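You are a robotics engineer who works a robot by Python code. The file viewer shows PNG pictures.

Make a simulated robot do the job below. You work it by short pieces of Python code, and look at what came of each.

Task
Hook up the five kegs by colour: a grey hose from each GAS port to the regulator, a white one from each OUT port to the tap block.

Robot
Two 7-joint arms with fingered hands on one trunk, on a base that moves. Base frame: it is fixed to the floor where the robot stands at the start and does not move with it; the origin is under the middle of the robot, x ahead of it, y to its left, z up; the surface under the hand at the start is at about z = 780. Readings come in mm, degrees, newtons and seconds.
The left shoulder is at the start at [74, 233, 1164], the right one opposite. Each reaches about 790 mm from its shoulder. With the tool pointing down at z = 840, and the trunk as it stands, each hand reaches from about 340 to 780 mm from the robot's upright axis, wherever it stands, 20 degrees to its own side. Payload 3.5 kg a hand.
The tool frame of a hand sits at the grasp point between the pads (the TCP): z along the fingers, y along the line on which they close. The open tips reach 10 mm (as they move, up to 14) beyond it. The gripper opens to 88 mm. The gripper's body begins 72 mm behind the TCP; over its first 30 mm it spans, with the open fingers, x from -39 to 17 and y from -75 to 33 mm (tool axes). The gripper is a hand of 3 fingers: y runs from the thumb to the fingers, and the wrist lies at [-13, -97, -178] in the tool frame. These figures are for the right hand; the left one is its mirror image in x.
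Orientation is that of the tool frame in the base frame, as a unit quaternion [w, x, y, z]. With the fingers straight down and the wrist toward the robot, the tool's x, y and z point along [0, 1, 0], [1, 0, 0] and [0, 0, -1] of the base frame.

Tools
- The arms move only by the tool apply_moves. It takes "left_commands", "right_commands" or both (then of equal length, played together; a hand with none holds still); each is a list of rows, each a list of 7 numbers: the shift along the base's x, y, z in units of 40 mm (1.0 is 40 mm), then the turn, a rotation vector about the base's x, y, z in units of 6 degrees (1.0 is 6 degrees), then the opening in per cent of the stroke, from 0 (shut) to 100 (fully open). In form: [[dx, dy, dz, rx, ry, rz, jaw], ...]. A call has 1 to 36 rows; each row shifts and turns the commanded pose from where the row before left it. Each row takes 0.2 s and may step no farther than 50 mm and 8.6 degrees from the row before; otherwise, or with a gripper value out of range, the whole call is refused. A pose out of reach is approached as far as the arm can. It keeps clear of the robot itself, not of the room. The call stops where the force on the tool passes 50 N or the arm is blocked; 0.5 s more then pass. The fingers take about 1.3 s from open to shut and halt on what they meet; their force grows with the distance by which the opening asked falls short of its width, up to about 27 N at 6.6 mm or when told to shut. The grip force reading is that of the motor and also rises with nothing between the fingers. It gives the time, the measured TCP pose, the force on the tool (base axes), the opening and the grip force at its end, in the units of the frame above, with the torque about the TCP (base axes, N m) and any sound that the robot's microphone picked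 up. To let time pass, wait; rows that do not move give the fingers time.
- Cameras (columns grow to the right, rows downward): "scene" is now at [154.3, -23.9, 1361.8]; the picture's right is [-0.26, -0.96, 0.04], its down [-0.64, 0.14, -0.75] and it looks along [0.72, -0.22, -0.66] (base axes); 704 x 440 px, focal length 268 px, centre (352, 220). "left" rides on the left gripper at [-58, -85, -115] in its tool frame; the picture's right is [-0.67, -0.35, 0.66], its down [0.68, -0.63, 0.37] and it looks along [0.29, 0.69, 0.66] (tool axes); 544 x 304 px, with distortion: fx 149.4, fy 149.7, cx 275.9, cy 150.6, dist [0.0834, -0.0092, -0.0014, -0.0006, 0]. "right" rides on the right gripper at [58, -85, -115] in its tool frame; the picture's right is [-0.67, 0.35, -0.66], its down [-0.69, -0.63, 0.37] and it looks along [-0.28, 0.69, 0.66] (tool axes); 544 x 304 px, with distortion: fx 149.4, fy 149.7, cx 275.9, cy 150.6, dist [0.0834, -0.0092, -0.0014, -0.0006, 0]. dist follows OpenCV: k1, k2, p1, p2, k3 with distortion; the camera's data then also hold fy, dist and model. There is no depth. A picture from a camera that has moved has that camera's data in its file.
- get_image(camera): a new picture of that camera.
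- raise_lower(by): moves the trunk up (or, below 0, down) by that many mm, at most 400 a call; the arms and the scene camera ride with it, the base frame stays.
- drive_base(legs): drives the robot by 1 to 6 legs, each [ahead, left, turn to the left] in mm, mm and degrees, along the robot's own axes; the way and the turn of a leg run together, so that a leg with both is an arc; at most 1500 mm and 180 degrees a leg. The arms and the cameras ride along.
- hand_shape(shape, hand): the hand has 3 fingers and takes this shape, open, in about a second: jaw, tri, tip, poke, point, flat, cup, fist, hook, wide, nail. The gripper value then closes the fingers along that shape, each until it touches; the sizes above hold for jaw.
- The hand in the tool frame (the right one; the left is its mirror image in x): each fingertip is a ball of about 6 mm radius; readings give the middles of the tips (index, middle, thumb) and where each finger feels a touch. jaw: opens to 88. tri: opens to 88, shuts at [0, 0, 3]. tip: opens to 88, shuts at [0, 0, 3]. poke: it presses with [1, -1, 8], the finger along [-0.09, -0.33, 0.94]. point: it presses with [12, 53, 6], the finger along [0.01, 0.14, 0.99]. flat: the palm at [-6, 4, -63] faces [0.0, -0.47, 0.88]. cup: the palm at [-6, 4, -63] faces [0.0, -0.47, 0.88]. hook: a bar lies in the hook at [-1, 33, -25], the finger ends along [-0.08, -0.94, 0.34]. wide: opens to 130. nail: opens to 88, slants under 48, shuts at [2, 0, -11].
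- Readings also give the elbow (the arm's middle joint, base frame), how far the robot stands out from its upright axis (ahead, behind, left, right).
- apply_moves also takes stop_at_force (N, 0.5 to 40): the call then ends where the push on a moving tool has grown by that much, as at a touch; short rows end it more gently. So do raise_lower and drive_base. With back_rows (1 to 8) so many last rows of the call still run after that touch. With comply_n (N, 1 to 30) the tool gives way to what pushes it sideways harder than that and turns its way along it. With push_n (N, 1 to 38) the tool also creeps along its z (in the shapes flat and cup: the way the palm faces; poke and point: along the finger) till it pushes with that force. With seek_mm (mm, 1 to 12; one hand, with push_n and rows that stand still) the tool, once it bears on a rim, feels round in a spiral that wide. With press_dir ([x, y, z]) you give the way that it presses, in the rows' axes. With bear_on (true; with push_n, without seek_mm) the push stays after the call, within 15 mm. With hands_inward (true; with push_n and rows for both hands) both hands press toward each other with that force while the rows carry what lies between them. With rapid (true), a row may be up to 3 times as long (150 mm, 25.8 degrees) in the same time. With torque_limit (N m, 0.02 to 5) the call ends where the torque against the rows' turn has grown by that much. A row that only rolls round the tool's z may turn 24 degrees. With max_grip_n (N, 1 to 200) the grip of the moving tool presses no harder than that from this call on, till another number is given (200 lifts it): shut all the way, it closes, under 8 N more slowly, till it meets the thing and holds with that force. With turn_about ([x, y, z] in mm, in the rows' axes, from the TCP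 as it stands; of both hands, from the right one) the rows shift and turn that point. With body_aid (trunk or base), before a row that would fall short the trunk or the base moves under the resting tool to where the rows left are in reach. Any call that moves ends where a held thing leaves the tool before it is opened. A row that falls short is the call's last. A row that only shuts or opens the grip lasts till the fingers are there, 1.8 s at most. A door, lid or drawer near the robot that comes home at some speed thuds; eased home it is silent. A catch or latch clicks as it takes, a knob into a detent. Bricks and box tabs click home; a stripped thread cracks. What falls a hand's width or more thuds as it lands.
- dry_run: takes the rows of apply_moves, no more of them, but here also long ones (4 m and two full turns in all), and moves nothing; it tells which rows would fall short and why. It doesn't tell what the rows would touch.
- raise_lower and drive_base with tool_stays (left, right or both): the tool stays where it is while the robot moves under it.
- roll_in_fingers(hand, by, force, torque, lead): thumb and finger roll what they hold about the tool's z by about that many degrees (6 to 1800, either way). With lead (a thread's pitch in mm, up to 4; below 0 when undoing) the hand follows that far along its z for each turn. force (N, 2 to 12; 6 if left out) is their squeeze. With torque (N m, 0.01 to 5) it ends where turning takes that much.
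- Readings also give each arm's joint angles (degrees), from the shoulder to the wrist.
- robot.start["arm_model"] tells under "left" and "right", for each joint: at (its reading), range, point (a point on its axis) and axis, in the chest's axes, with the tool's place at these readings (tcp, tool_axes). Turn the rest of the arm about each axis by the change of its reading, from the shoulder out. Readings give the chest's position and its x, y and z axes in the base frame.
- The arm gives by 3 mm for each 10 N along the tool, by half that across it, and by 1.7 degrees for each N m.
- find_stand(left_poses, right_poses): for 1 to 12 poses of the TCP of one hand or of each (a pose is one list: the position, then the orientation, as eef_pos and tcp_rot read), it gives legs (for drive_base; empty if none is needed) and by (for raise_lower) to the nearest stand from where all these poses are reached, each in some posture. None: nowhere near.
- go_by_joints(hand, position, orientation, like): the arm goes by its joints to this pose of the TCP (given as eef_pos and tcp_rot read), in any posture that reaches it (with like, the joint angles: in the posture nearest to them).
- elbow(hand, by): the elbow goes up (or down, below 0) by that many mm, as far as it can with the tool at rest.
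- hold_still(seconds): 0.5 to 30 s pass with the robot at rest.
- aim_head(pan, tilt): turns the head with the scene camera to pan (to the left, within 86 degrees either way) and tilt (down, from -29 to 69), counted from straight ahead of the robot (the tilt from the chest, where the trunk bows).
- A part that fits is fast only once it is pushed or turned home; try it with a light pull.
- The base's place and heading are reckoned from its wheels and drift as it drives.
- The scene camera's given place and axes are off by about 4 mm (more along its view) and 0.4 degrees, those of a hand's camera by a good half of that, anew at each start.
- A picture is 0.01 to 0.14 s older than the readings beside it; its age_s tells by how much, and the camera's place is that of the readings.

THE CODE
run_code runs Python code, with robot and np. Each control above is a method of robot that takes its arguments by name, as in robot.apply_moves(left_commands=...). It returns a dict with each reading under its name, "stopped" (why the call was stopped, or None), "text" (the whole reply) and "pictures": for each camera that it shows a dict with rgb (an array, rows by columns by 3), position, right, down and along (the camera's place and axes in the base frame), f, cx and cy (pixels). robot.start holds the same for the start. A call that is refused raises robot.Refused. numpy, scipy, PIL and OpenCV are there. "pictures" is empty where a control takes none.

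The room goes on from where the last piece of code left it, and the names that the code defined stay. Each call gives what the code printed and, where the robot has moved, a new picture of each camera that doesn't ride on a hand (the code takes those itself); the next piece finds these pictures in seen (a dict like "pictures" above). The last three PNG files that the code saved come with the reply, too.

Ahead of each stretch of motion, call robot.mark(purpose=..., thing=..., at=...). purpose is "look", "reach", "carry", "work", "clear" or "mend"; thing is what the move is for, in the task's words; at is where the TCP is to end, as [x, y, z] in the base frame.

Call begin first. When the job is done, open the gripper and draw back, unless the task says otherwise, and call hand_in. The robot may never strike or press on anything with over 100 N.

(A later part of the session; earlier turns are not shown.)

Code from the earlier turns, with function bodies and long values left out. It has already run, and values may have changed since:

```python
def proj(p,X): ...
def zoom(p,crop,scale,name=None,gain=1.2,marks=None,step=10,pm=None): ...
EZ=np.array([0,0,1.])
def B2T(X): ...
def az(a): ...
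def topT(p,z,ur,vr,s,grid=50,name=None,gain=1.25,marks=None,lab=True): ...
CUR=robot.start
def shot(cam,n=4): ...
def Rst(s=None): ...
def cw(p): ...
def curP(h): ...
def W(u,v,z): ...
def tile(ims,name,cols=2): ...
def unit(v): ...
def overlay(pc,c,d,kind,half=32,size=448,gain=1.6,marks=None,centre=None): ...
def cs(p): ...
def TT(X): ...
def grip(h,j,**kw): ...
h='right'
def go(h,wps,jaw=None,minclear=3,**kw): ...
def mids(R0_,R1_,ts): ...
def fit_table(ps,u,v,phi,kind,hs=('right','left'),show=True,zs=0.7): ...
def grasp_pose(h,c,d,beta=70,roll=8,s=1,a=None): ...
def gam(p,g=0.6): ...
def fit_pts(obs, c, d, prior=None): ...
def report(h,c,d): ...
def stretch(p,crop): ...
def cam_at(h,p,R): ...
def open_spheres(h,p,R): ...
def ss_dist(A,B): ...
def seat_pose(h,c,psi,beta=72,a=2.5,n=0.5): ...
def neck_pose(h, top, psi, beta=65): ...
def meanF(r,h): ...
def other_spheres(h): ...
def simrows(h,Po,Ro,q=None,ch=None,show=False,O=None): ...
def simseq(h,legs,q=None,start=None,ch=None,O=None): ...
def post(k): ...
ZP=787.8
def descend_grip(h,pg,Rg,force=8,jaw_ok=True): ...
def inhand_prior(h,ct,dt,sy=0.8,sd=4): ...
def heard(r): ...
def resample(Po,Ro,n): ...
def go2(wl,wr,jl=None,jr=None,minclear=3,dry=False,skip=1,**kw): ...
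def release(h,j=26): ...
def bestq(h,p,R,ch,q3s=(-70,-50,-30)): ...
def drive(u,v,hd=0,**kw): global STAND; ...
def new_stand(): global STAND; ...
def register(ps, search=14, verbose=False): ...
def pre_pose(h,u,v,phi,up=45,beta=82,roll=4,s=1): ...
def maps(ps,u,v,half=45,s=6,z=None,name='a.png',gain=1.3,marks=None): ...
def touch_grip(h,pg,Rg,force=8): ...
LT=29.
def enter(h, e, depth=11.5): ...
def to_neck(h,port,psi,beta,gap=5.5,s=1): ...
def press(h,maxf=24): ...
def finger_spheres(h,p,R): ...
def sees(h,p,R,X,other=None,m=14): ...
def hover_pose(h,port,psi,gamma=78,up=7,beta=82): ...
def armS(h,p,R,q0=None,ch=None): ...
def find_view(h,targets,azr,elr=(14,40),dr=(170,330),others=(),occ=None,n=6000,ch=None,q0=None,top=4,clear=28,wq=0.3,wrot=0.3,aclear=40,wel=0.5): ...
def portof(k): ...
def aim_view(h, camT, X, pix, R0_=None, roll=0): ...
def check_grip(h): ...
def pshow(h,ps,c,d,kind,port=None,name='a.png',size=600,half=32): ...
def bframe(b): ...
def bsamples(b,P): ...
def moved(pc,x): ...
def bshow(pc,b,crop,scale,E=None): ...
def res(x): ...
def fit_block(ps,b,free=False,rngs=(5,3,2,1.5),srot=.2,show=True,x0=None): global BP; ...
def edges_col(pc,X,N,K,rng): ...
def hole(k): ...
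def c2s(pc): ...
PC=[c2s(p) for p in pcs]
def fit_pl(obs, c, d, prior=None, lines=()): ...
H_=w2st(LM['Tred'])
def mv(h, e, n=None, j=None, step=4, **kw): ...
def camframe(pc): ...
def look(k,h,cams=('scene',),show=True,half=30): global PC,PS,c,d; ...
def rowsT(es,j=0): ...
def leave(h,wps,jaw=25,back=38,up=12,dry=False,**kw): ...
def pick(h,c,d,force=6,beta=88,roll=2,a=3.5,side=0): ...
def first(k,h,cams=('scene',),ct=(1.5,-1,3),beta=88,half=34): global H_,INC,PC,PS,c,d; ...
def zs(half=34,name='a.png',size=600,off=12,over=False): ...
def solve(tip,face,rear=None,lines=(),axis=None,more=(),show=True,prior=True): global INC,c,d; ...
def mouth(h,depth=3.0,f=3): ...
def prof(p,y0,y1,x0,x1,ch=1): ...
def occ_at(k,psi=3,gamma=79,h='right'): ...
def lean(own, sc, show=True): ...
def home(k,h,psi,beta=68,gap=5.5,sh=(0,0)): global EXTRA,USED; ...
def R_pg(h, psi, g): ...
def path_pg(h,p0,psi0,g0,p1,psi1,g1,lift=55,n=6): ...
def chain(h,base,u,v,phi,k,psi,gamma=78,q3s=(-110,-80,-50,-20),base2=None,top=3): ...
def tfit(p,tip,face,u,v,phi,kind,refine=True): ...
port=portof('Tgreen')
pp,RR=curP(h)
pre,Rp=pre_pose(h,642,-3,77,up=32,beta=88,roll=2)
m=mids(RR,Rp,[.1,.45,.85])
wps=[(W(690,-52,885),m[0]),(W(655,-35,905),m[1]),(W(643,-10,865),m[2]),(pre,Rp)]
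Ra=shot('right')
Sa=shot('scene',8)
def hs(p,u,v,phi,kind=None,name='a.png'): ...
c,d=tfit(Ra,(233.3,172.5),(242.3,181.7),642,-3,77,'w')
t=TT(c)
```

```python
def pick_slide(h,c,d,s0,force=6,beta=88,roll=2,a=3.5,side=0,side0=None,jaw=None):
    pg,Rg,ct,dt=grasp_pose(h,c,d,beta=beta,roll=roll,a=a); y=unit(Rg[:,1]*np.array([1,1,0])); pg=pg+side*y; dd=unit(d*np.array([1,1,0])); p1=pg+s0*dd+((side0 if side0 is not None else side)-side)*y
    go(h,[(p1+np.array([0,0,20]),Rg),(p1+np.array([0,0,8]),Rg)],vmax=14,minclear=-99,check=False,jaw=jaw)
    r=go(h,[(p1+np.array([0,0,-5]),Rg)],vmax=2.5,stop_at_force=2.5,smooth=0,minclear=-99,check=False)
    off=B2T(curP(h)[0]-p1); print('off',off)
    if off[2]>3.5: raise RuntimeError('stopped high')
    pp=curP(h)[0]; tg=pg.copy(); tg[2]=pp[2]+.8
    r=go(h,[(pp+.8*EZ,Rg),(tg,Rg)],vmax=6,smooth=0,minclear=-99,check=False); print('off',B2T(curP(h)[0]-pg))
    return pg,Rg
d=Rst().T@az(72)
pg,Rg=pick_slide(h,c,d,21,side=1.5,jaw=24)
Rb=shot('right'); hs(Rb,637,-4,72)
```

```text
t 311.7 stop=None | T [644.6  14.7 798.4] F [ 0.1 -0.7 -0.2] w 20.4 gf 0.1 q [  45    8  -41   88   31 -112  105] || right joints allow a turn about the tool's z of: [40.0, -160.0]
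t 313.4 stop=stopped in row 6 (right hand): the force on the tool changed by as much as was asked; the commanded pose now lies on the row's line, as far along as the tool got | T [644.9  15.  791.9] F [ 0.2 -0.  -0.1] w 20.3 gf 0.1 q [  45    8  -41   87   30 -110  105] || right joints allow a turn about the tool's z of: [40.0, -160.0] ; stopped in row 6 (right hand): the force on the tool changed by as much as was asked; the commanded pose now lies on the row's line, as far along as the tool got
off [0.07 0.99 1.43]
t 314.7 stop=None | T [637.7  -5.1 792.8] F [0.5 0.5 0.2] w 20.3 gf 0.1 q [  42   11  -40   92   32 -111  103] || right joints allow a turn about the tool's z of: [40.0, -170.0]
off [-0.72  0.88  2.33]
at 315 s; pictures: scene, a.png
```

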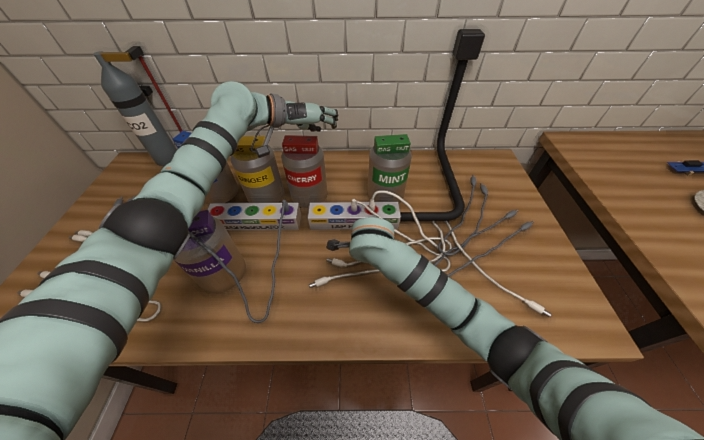

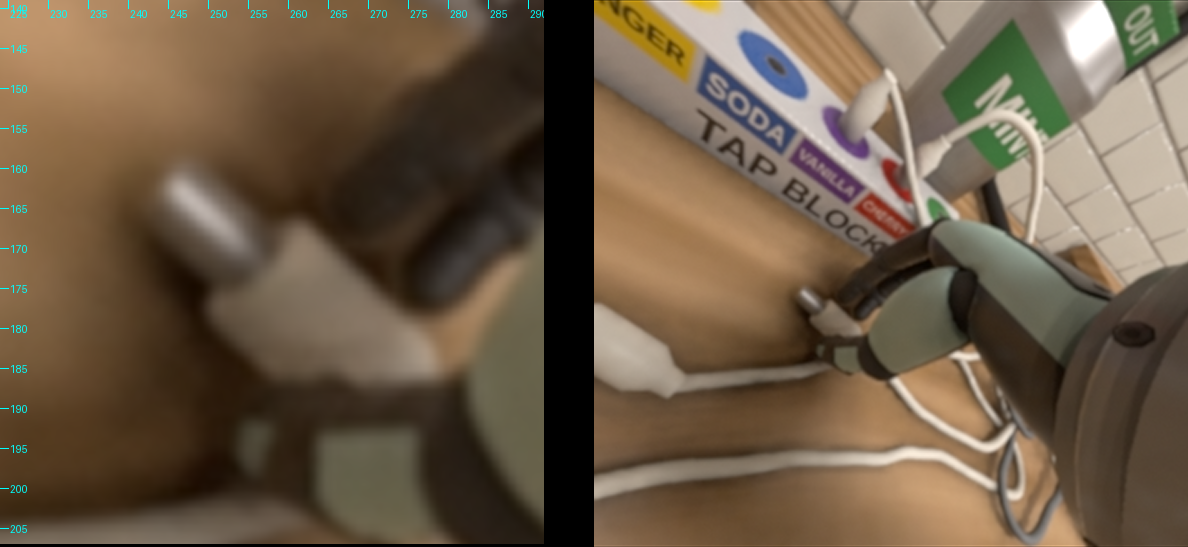

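```python
grip(h,0,push_n=3,press_dir=[0,0,-1],max_grip_n=7); print(B2T(curP(h)[0]-pg),CUR['right_fingertips']); check_grip(h)
p0,R0_=curP(h); ph,Rh=hover_pose(h,port,-7,gamma=77,up=10,beta=88)
m=mids(R0_,Rh,[.05,.4,.8,.97])
wps=[(p0+np.array([0,0,25]),m[0]),(W(645,-20,870),m[1]),(W(675,-45,897),m[2]),(W(712,-54,882),m[3]),(ph,Rh)]
simseq(h,[('carry',wps)])
robot.mark(purpose='carry',thing='white hose plug to the mint (green) tap port',at=[float(x) for x in ph])
r=go(h,wps,vmax=24,wmax=6.5); print(CUR['right_fingertips'])
first('Tgreen',h,('scene',),ct=(4,0,3.5),half=30)
```

```text
t 316.0 stop=None | T [638.6  -5.3 790.5] F [ 0.4 -0.8  2.9] w 8.2 gf 6.8 q [  42   11  -40   92   31 -111  103] || right_touch: [[5.1, 7.8, 4.3], [-8.5, 7.3, 3.4], [0.0, -7.9, 1.9]] ; right joints allow a turn about the tool's z of: [40.0, -170.0]
[0.24 0.59 0.03] [[5.3, 11.5, 4.2], [-8.3, 11.0, 3.3], [0.5, -13.0, 2.5]]
carry 18 {'qend': array([ 72.,  47., -94.,  93., -28., -45.,  56.]), 'err': 0.0, 'marg': 33, 'clear': (8, 'post2', 0)}
t 319.3 stop=stopped in row 14 (right hand): the held thing left the tool; the commanded pose is now the measured one | T [660.2 -32.9 883.5] F [0.3 0.4 0.1] w 0.0 gf 2.7 q [ 58  38 -70 111  14 -91  67] || right joints allow a turn about the tool's z of: [100.0, -310.0] ; heard: thud ; stopped in row 14 (right hand): the held thing left the tool; the commanded pose is now the measured one
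[[4.0, 6.6, 2.9], [-8.6, 2.4, 3.1], [0.1, -5.0, 2.7]]
right 193 shift [ 0.6  0.9 -3.2] [ 0.02 -0.36  0.08]
scene 75 shift [-0.8  0.   0.3] [-0.05 -0.02  0.07]
rms 0.26 [ 27.7  122.    17.6   21.17  -2.7  -20.95]
right hole [234.2 184.5] tip [241.4 157.6] face [253.4 168.1] rear [278.5 190.5]
scene hole [388.9 209.6] tip [375.  227.2] face [379.6 222.8] rear [390.5 212.1]
at 319 s; pictures: scene, a.png
```

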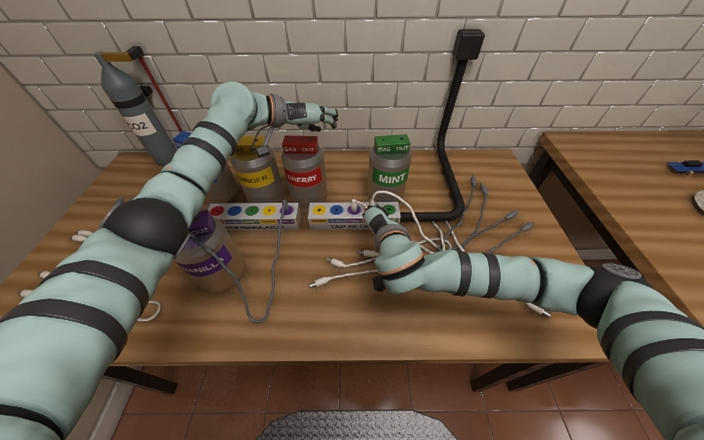

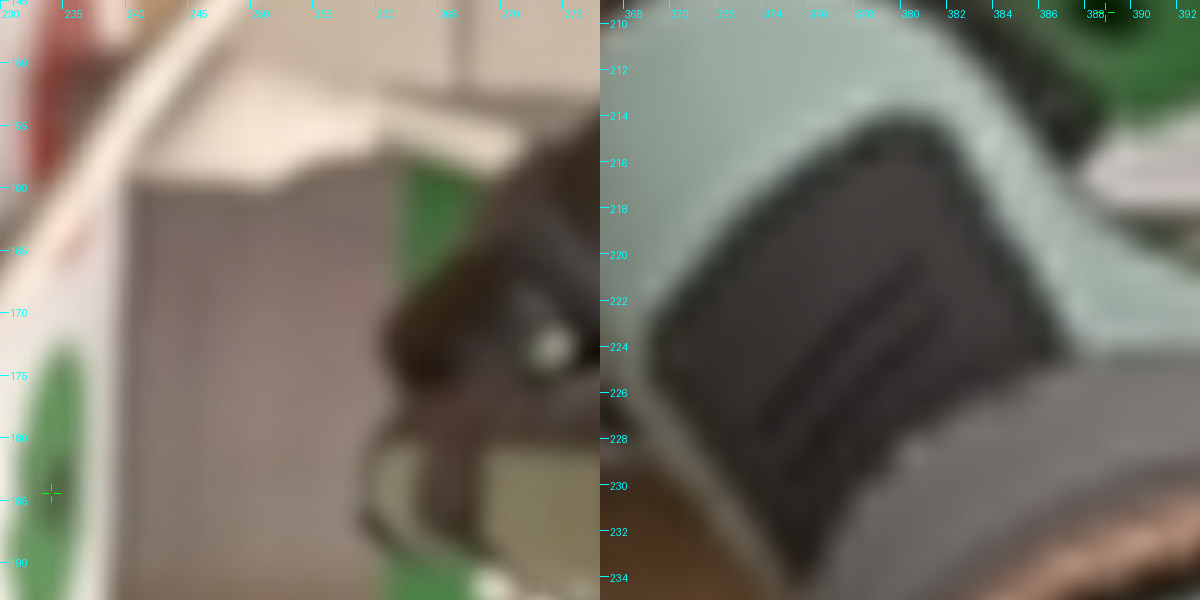

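```python
Sa=shot('scene',12); Ra=PS[0]; La=shot('left')
topT(cw(gam(Sa,.8)),786,(480,860),(-360,160),2.3,grid=20,name='a.png')
zoom(gam(Ra,.75),(0,0,544,304),3,step=50,name='b.png')
zoom(gam(Rb,.75),(180,100,420,304),5,step=20,name='c.png')
```

```text
at 319 s; pictures: a.png, b.png, c.png
```

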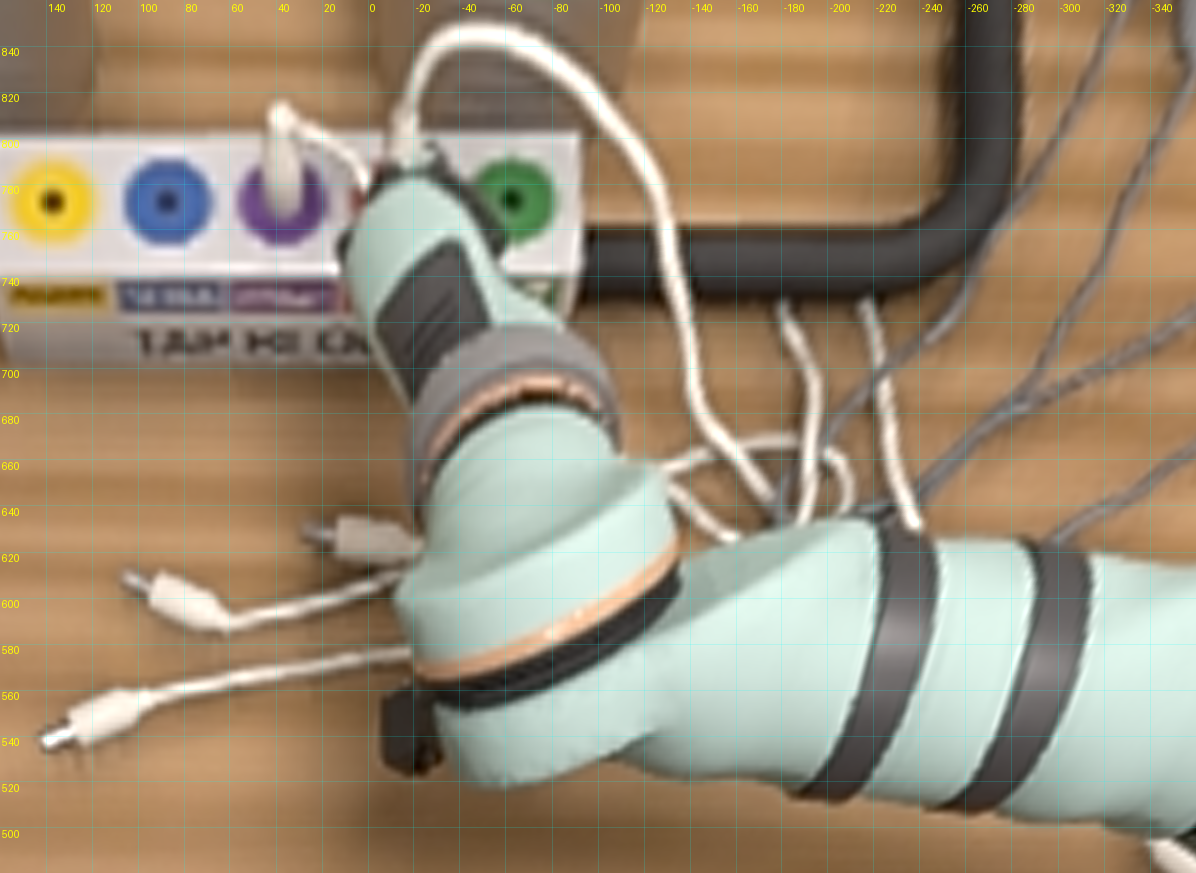

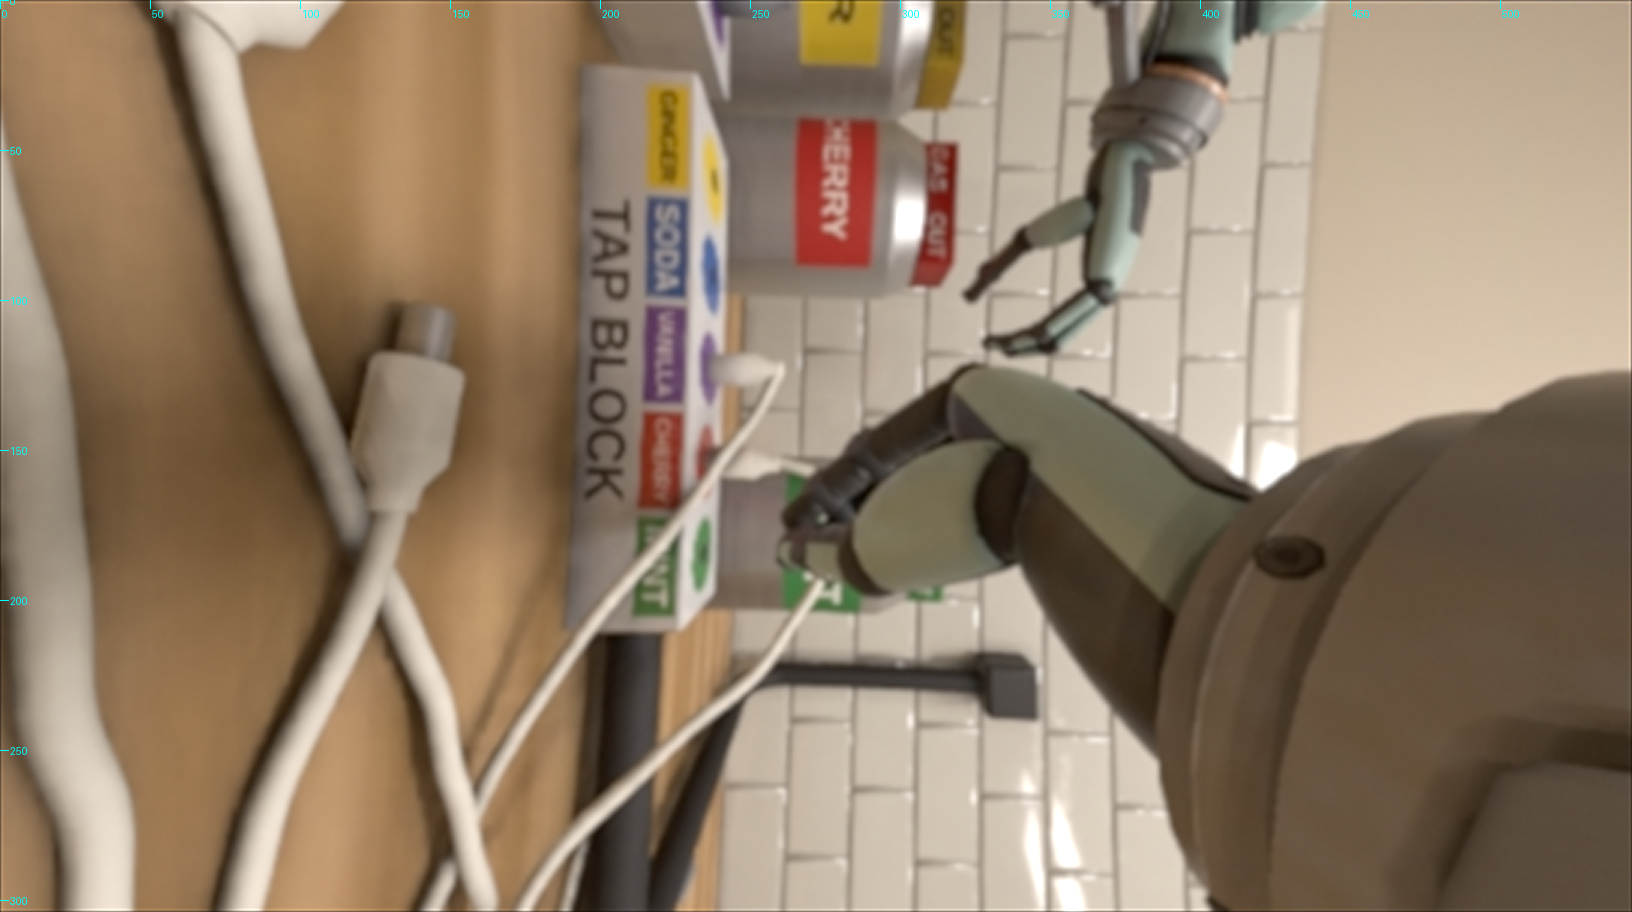

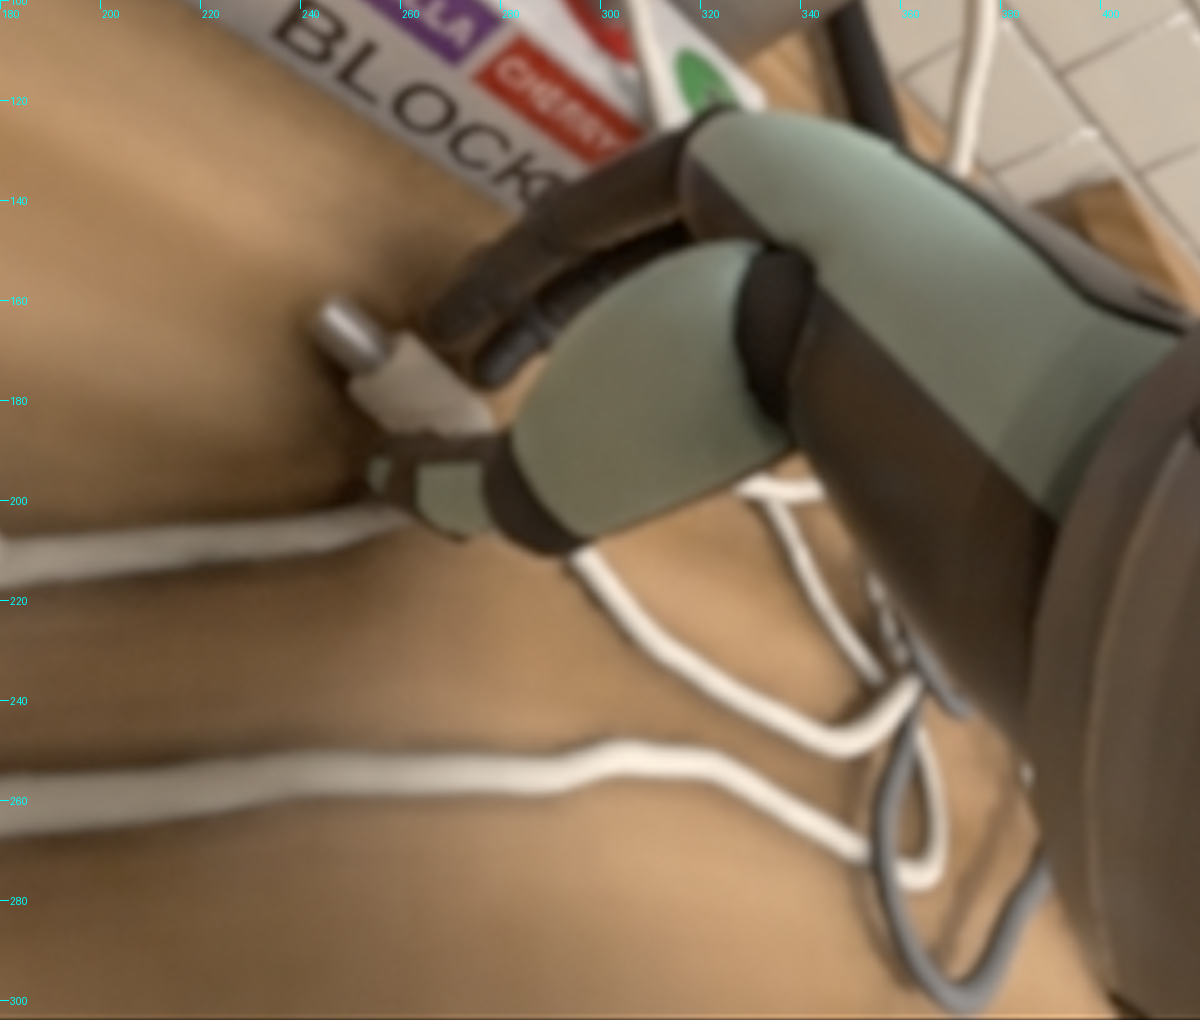

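```python
c,d=tfit(Ra,(142.5,104),(137,121),625,0,85,'w'); t=TT(c)
tile([topT(cw(gam(Ra,.8)),784,(t[0]-50,t[0]+40),(t[1]-50,t[1]+110),6,grid=10),overlay(cs(gam(Ra)),c,d,'w',size=540,half=36,gain=1.2)],'a.png')
```

```text
res [ 0.8 -1.2 -0.6  1.1]
[619.3  -0.2 787.8] (72.3, -0.8)
fit [(16, 0.49)] sd [0.9 0.3 0.7 1.7 1.5]
plug [620.   -0.2 787.8] (71.9, -0.3)
at 319 s; pictures: a.png
```

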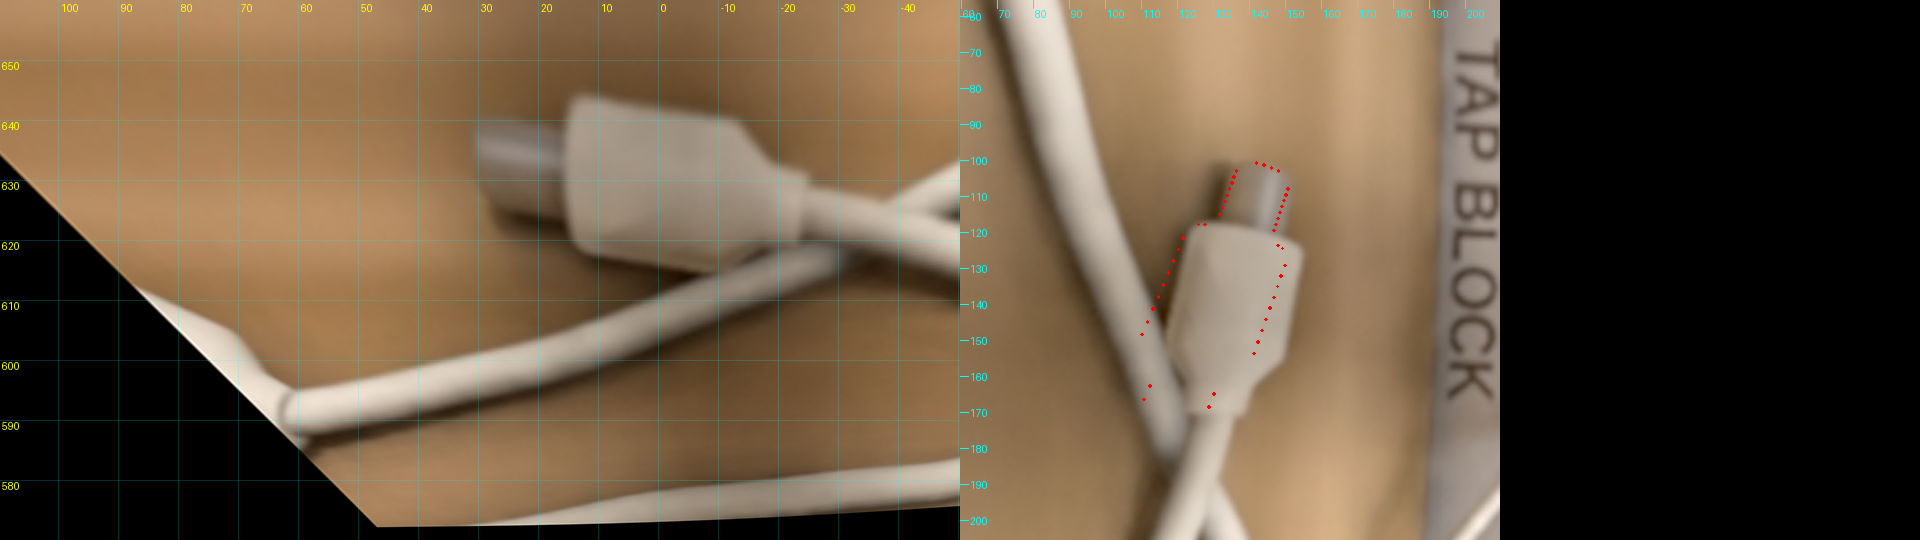

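```python
pre,Rp=pre_pose(h,627,21,81,up=30,beta=88,roll=2)
robot.mark(purpose='mend',thing='white hose plug that slipped, for the mint (green) tap port',at=[float(x) for x in pre])
pp,RR=curP(h); m=mids(RR,Rp,[.7])
r=go(h,[(W(638,2,858),m[0]),(pre,Rp)],jaw=24)
Ra=shot('right'); c,d=fit_table([Ra],624,1.5,81,'w'); pshow(h,[Ra],c,d,'w',size=500,half=50)
```

```text
t 322.0 stop=None | T [625.7  19.8 820.1] F [-0.4  0.2 -0.4] w 22.4 gf 0.1 q [  44   12  -42   97   37 -114  100] || right joints allow a turn about the tool's z of: [40.0, -170.0]
fit [(15, 0.41)] sd [0.9 0.9 0.7 2.7 1.8]
plug [618.1  -0.4 787.8] (72.8, 0.0)
at 322 s; pictures: scene, a.png
```

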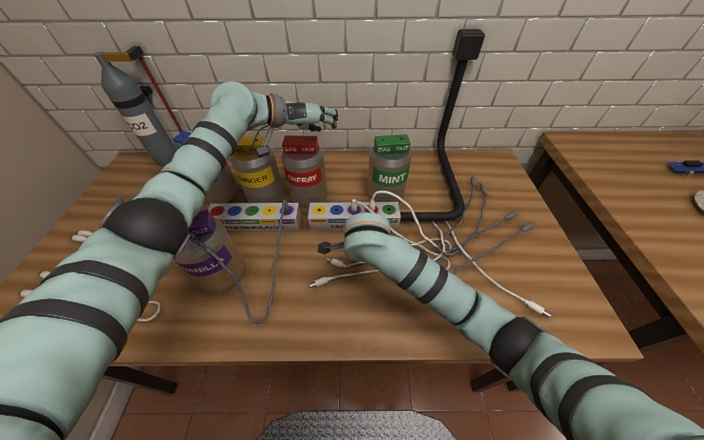

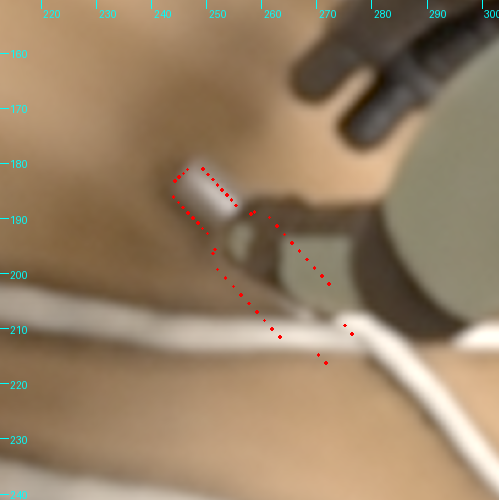

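```python
c=W(622.7,-.5,ZP); d=Rst().T@az(81)
pg,Rg=pick_slide(h,c,d,21,side=1.5)
grip(h,0,push_n=3,press_dir=[0,0,-1],max_grip_n=7); print(B2T(curP(h)[0]-pg),CUR['right_fingertips']); check_grip(h)
Rb=shot('right')
p0,R0_=curP(h); pe=W(638,108,800)
robot.mark(purpose='carry',thing='white hose plug for the mint (green) tap port: draw slack first',at=[float(x) for x in pe])
r=go(h,[(p0+W(3,15,4)-W(0,0,0),R0_),(W(634,60,798),R0_),(pe,R0_)],vmax=5,stop_at_force=5,minclear=-99); print(CUR['right_fingertips'])
Rc=shot('right'); Sa=shot('scene',8)
tile([zoom(gam(p,.8),(225,145,305,225),7,gain=1.25,step=5) for p in(Rb,Rc)],'a.png')
topT(cw(gam(Sa,.8)),786,(480,860),(-400,160),2.1,grid=20,name='b.png')
```

```text
t 323.2 stop=None | T [628.   18.  798.7] F [1.2 0.3 0. ] w 22.4 gf 0.1 q [  44   14  -45   94   35 -108  100] || right joints allow a turn about the tool's z of: [50.0, -160.0]
t 325.1 stop=stopped in row 7 (right hand): the force on the tool changed by as much as was asked; the commanded pose now lies on the row's line, as far along as the tool got | T [629.2  18.6 790.3] F [ 1.  -0.3  1.2] w 21.4 gf 0.1 q [  44   14  -46   93   34 -106  100] || right_touch: [-, -, [3.1, -20.0, 9.7]] ; right joints allow a turn about the tool's z of: [50.0, -160.0] ; stopped in row 7 (right hand): the force on the tool changed by as much as was asked; the commanded pose now lies on the row's line, as far along as the tool got
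off [ 1.59  0.22 -0.17]
t 326.8 stop=None | T [622.9  -1.6 792.8] F [0.1 0.  0.4] w 22.5 gf 0.0 q [  42   16  -44   97   35 -107   98] || right joints allow a turn about the tool's z of: [50.0, -170.0]
off [-1.41  0.82  2.33]
t 328.2 stop=None | T [623.2  -2.3 789.6] F [-0.5  0.2  2.3] w 13.3 gf 7.1 q [  42   16  -45   97   35 -106   98] || right_touch: [[4.7, 6.3, 4.1], [-8.7, 5.8, 4.5], [1.1, -8.7, 2.3]] ; right joints allow a turn about the tool's z of: [50.0, -170.0]
[-1.14  0.07 -0.87] [[4.9, 10.9, 3.2], [-8.8, 11.0, 3.0], [-0.5, -12.0, 1.7]]
t 333.5 stop=None | T [636.3 108.  798.7] F [ 0.1 -1.4 -0.9] w 12.0 gf 6.9 q [  53    0  -47   76   31 -105  102] || right_touch: [[5.0, 6.6, 2.6], [-8.5, 5.6, 2.6], [0.6, -8.1, 1.9]] ; right joints allow a turn about the tool's z of: [30.0, -130.0]
[[4.9, 10.9, 3.2], [-9.0, 10.2, 2.8], [1.2, -13.0, 2.2]]
at 334 s; pictures: scene, a.png, b.png
```

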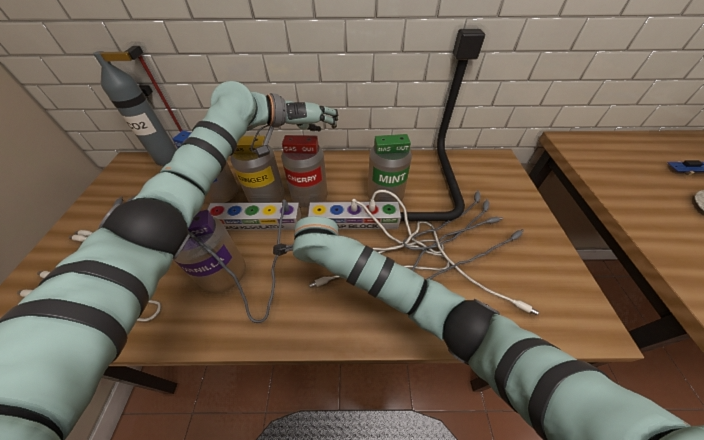

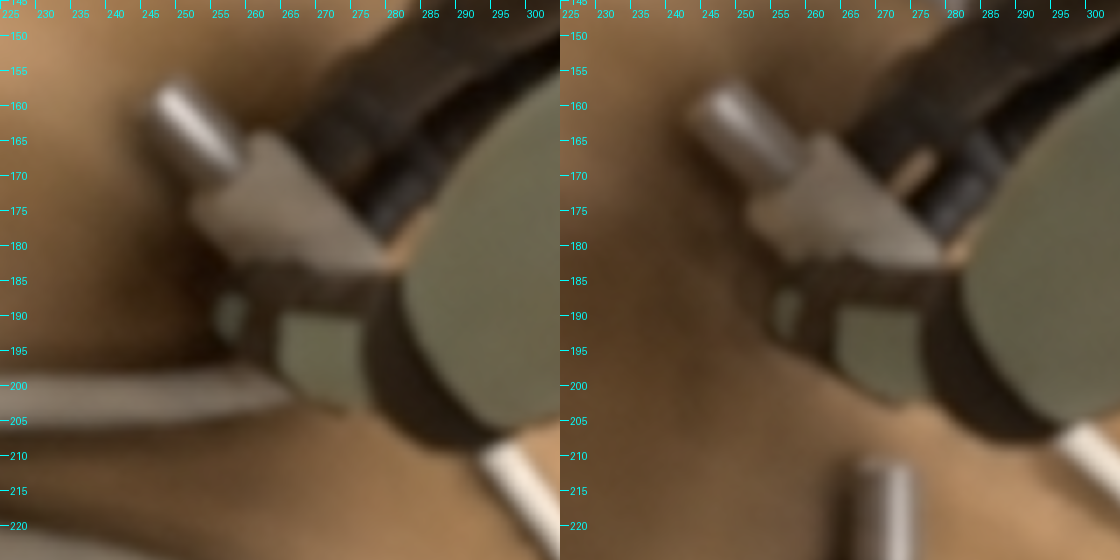

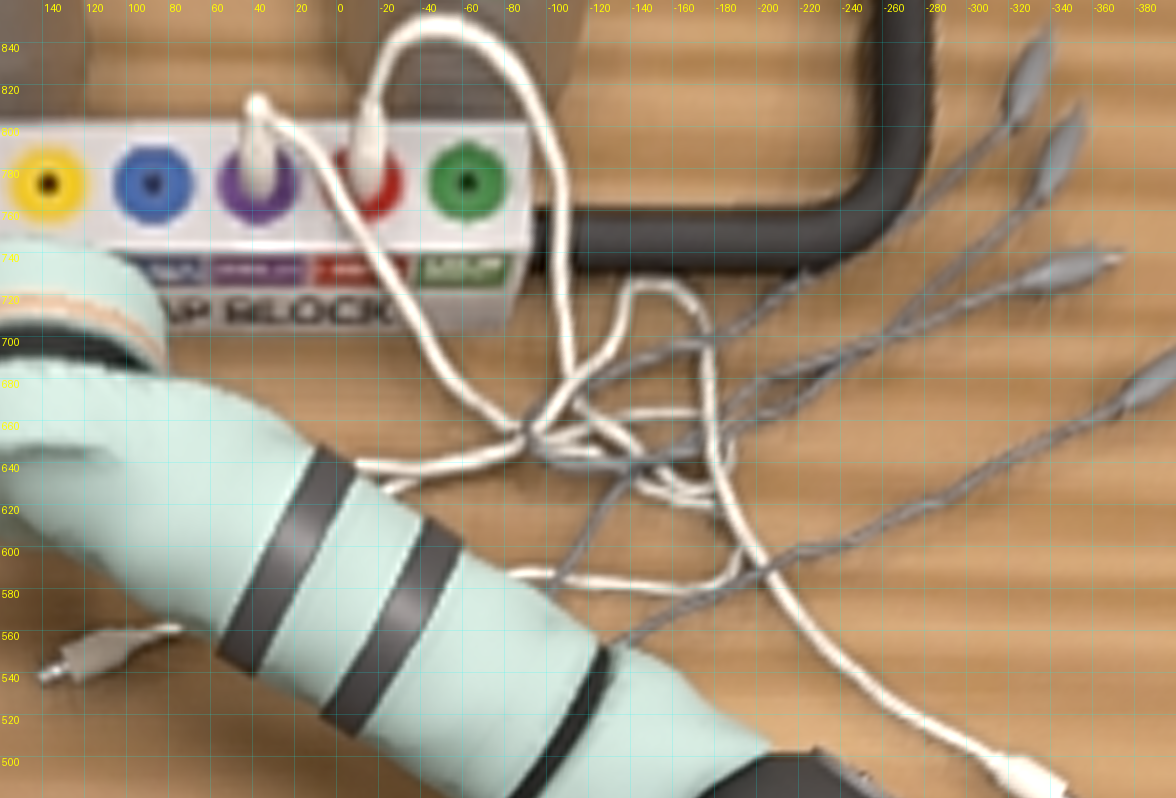

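```python
p0,R0_=curP(h); ph,Rh=hover_pose(h,port,-7,gamma=77,up=9,beta=88)
m=mids(R0_,Rh,[.05,.4,.8,.97])
wps=[(W(640,70,818),m[0]),(W(652,10,855),m[1]),(W(680,-38,882),m[2]),(W(712,-53,876),m[3]),(ph,Rh)]
simseq(h,[('carry',wps)])
robot.mark(purpose='carry',thing='white hose plug to the mint (green) tap port',at=[float(x) for x in ph])
r=go(h,wps,vmax=20,wmax=6,max_grip_n=8); print(CUR['right_fingertips'],B2T(r['right_force']))
first('Tgreen',h,('scene',),ct=(2,0,3),half=30)
```

```text
carry 17 {'qend': array([ 73.,  47., -94.,  93., -28., -46.,  57.]), 'err': 0.0, 'marg': 25, 'clear': (8, 'post2', 0)}
t 338.5 stop=None | T [737.5 -54.  869.3] F [-0.6 -0.3 -0.5] w 12.3 gf 7.7 q [ 73  47 -94  93 -27 -45  56] || right_touch: [[4.7, 8.1, 2.9], [-9.3, 6.9, 3.2], [-0.7, -7.3, 1.4]] ; right joints allow a turn about the tool's z of: [130.0, -290.0]
[[3.5, 11.2, 2.9], [-10.5, 10.2, 3.4], [-0.9, -11.5, 2.2]] [-0.62 -0.34 -0.5 ]
right 68 shift [ 2.1  0.9 -0.8] [ 0.    0.03 -0.02]
scene 62 shift [-0.9  0.1  0.5] [ 0.01 -0.02  0.  ]
rms 0.14 [ 27.7  122.    17.6   21.17  -2.7  -20.95]
right hole [237.5 155.1] tip [245.8 159.9] face [257.6 170.4] rear [282.7 192.8]
scene hole [388.8 209.5] tip [388.4 206.8] face [389.  201.8] rear [390.5 189.7]
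at 339 s; pictures: scene, a.png
```

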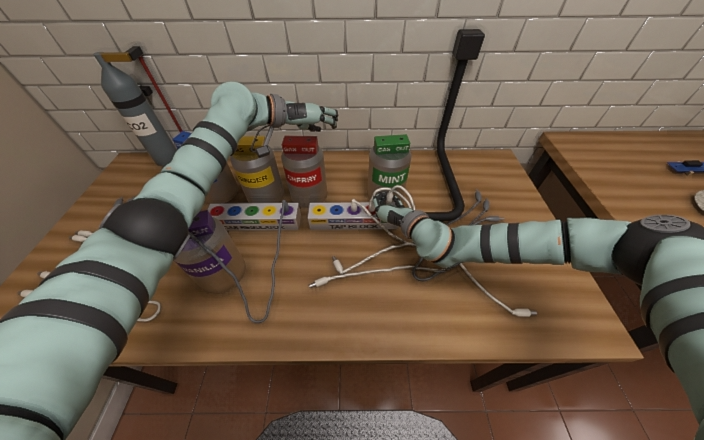

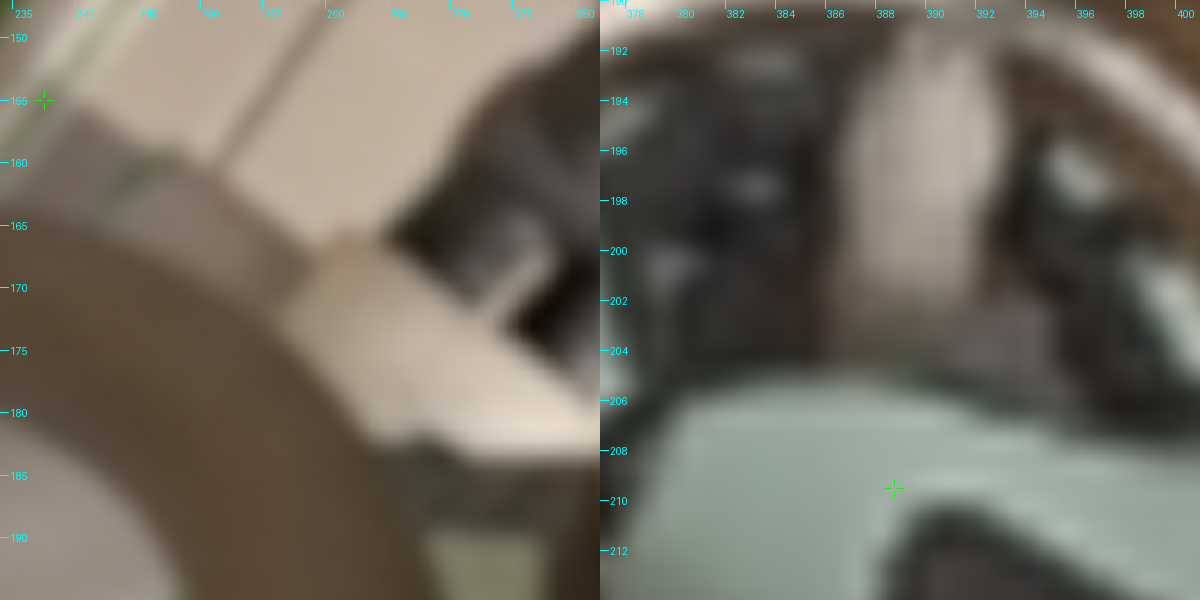

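```python
La=shot('left'); S_=shot('scene',12)
tile([zoom(gam(PS[0],.75),(100,40,400,304),2.6,step=50),zoom(gam(La,.7),(365,10,465,90),8.5,gain=1.25)],'a.png')
zoom(gam(PS[0],.7),(236,148,272,184),16,gain=1.3,step=2,name='b.png')
prof(S_,190,207,383,396)
```

```text
x     [383.5 384.5 385.5 386.5 387.5 388.5 389.5 390.5 391.5 392.5 393.5 394.5 395.5]
190.5 [ 66  61  60  62  65  70  87 107 109 100  95  95  85]
191.5 [ 57  55  54  53  48  58 109 106 105 100  93 115 119]
192.5 [ 86  80  50  42  52  77 119 121 137  95  54  61  91]
193.5 [ 55  56  52  44  74 106 134 150 149 110  53  45  52]
194.5 [ 50  48  48  45  94 120 142 160 156 137  66  49  54]
195.5 [ 41  37  31  54 112 128 146 159 158 148  72  37  68]
196.5 [ 39  29  26  64 114 124 144 157 157 144  58  50 119]
197.5 [ 71  38  26  59 108 129 145 157 152 110  40  36  91]
198.5 [ 39  32  30  55 106 126 139 142 130  68  24  30  45]
199.5 [ 34  37  30  54 102 128 136 132 120  53  23  33  40]
200.5 [ 31  31  33  63  98 121 128 127 113  57  36  31  38]
201.5 [ 34  30  37  65  79  96 103 108  95  55  51  34  23]
202.5 [34 34 35 57 74 78 77 84 76 68 72 66 37]
203.5 [32 32 33 55 62 66 70 72 74 76 72 71 35]
204.5 [38 43 45 62 67 67 67 62 73 77 72 71 40]
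205.5 [ 95 105 106 114 116 102  85  66  57  61  63  70  62]
206.5 [149 150 151 153 156 156 156 149 122  87  73  74  67]
at 339 s; pictures: a.png, b.png
```

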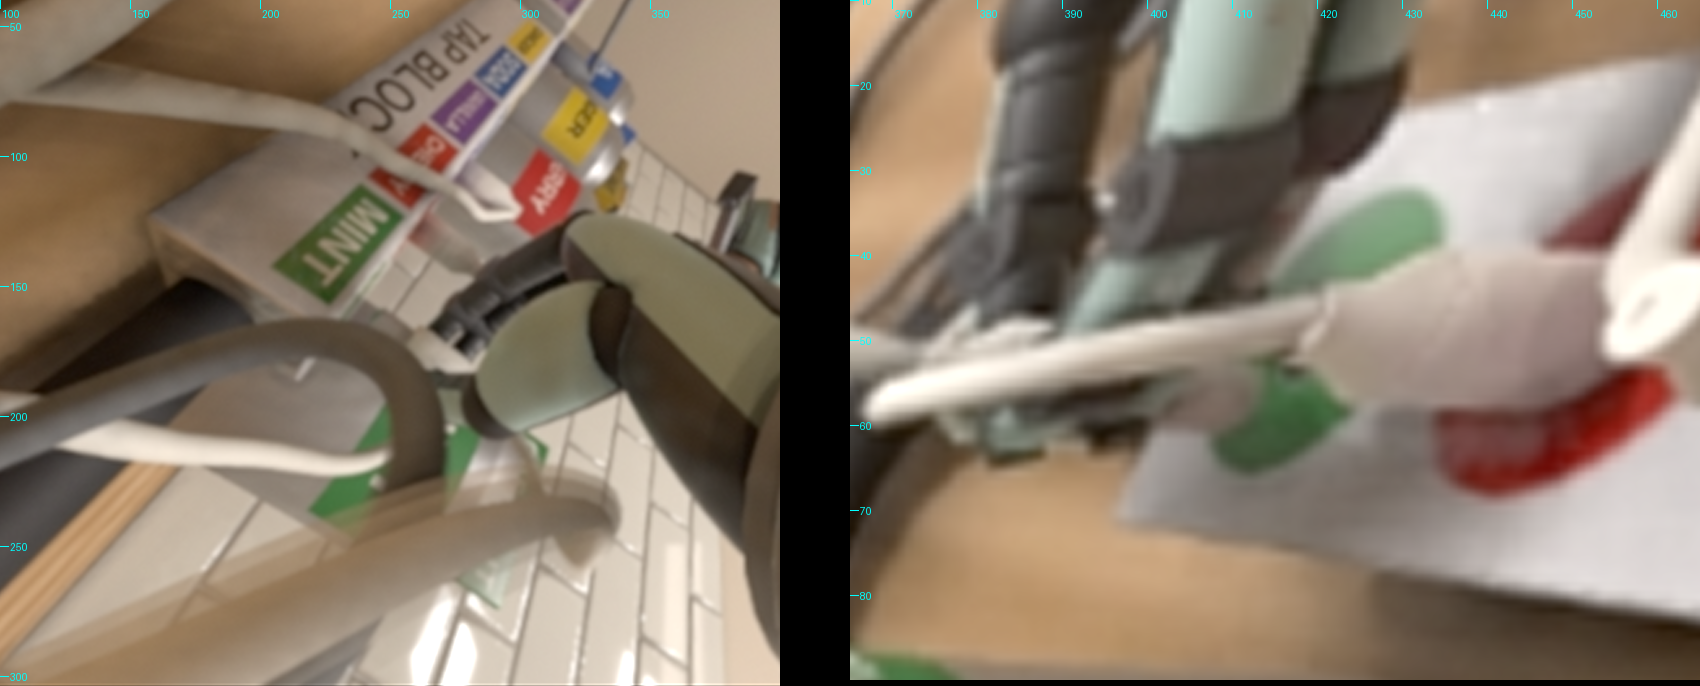

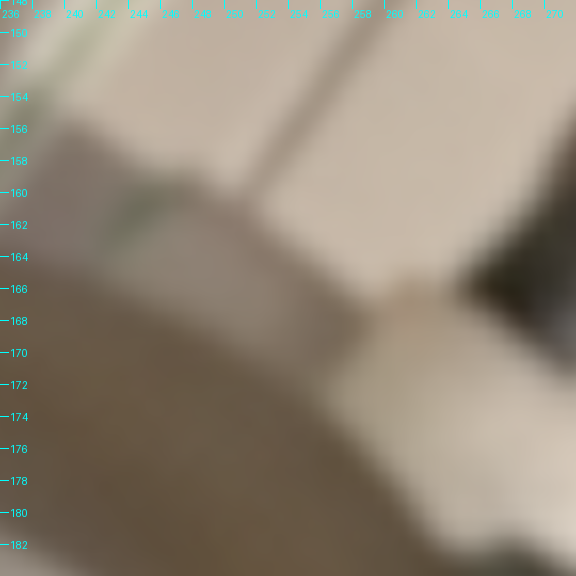

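```python
pcs,E=fit_block([La],'T',rngs=(3,2,1.3)); PC=PC[:2]+[c2s(pcs[0])]; print(proj(PC[2],H_))
solve((244.4,162.3),(257.4,171.1),None,[(390.2,193.5),(389.9,196.5),(389.4,200.5)],None,more=[(PC[2],LT,(409.5,57.5),.7)])
```

```text
left 38 shift [ 0.4 -0.8 -5.1] [-0.12  0.1   0.14]
rms 0.23 [ 27.7  122.    17.6   21.17  -2.7  -20.95]
[[419.47  49.92]]
res [-0.4  0.2  0.1  0.3 -0.1 -0.6  0.7 -0.3 -1.3] tip sd [0.7 0.5 0.5]
beta 73 dir [ 0.07  0.02 -1.  ] tip-hole [8.1 1.8 9.1] body-hole [ 6.   1.3 38. ]
at 339 s; pictures: a.png
```

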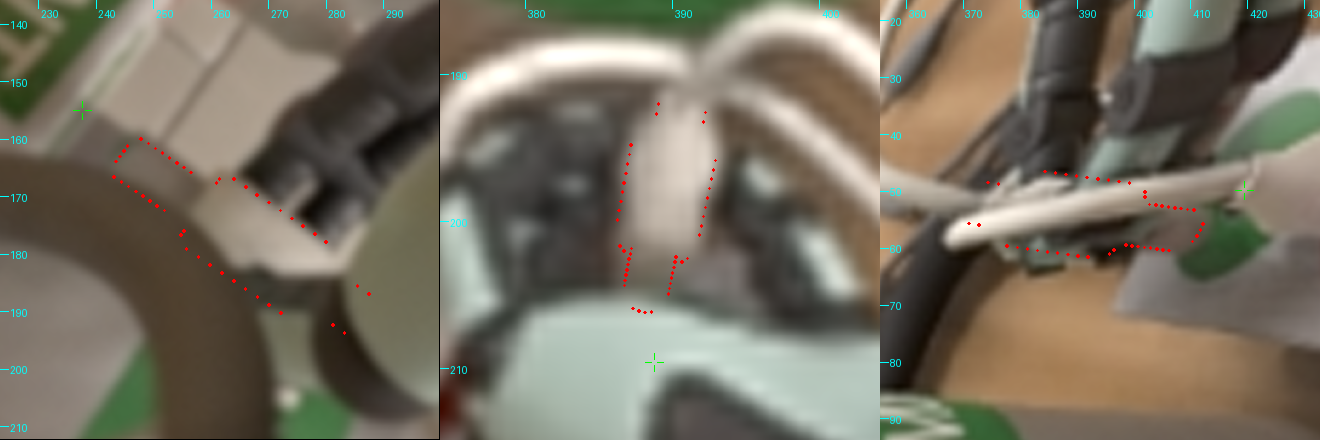

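```python
robot.mark(purpose='carry',thing='white hose plug to the mint (green) tap port',at=[float(x) for x in curP(h)[0]+W(-8,-2,-6)-W(0,0,0)])
mv(h,(-8.1,-1.8,-6),n=3)
look('Tgreen',h,('scene','left'),show=False); zs(28,off=18); prof(PS[1],198,211,383,395)
```

```text
ok [731.  -56.5 861.3] F [-0.8  0.8 -0.6] [[4.4, 10.6, 2.8], [-9.3, 10.6, 2.7], [0.4, -11.5, 2.1]] []
right 66 shift [ 0.6  0.8 -1.2] [ 0.08 -0.01 -0.01]
scene 66 shift [-0.9  0.2  0.7] [-0.06 -0.    0.08]
left 39 shift [ 0.3 -0.2 -4.5] [-0.15  0.07  0.11]
rms 0.2 [ 27.7  122.    17.6   21.17  -2.7  -20.95]
tip-hole [-0.5 -0.3  2.8] dir [ 0.07  0.02 -1.  ]
right hole [241.9 160.7] tip [244.2 162.4] face [257.4 171.3] rear [287.3 191.6]
scene hole [388.8 209.7] tip [389.  209.1] face [389.8 205.3] rear [391.7 196. ]
left hole [419.6  49.9] tip [417.5  49.3] face [405.5  47.8] rear [378.1  44.1]
x     [383.5 384.5 385.5 386.5 387.5 388.5 389.5 390.5 391.5 392.5 393.5 394.5]
198.5 [ 39  46  49  41  48  99 130 148 160 156 132  69]
199.5 [ 35  41  36  27  56 114 138 152 158 158 144  65]
200.5 [ 37  40  27  29  81 128 134 152 158 157 126  53]
201.5 [ 64  64  35  32  84 122 139 155 161 153  84  28]
202.5 [ 32  38  35  34  78 117 140 144 143 123  49  25]
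203.5 [ 27  36  34  40  78 114 136 143 137 109  43  28]
204.5 [ 34  38  40  67  86 115 128 134 137 106  51  30]
205.5 [ 40  39  34  71  94 110 120 130 127  75  48  44]
206.5 [ 38  40  22  44  89  90  94 122 113  49  36  54]
207.5 [42 37 22 44 82 78 85 90 56 28 28 42]
208.5 [28 23 19 48 80 74 79 48 24 29 31 36]
209.5 [59 62 67 88 98 92 94 61 39 29 26 32]
210.5 [140 148 150 150 152 153 152 141 106  78  63  42]
at 340 s; pictures: scene, a.png
```

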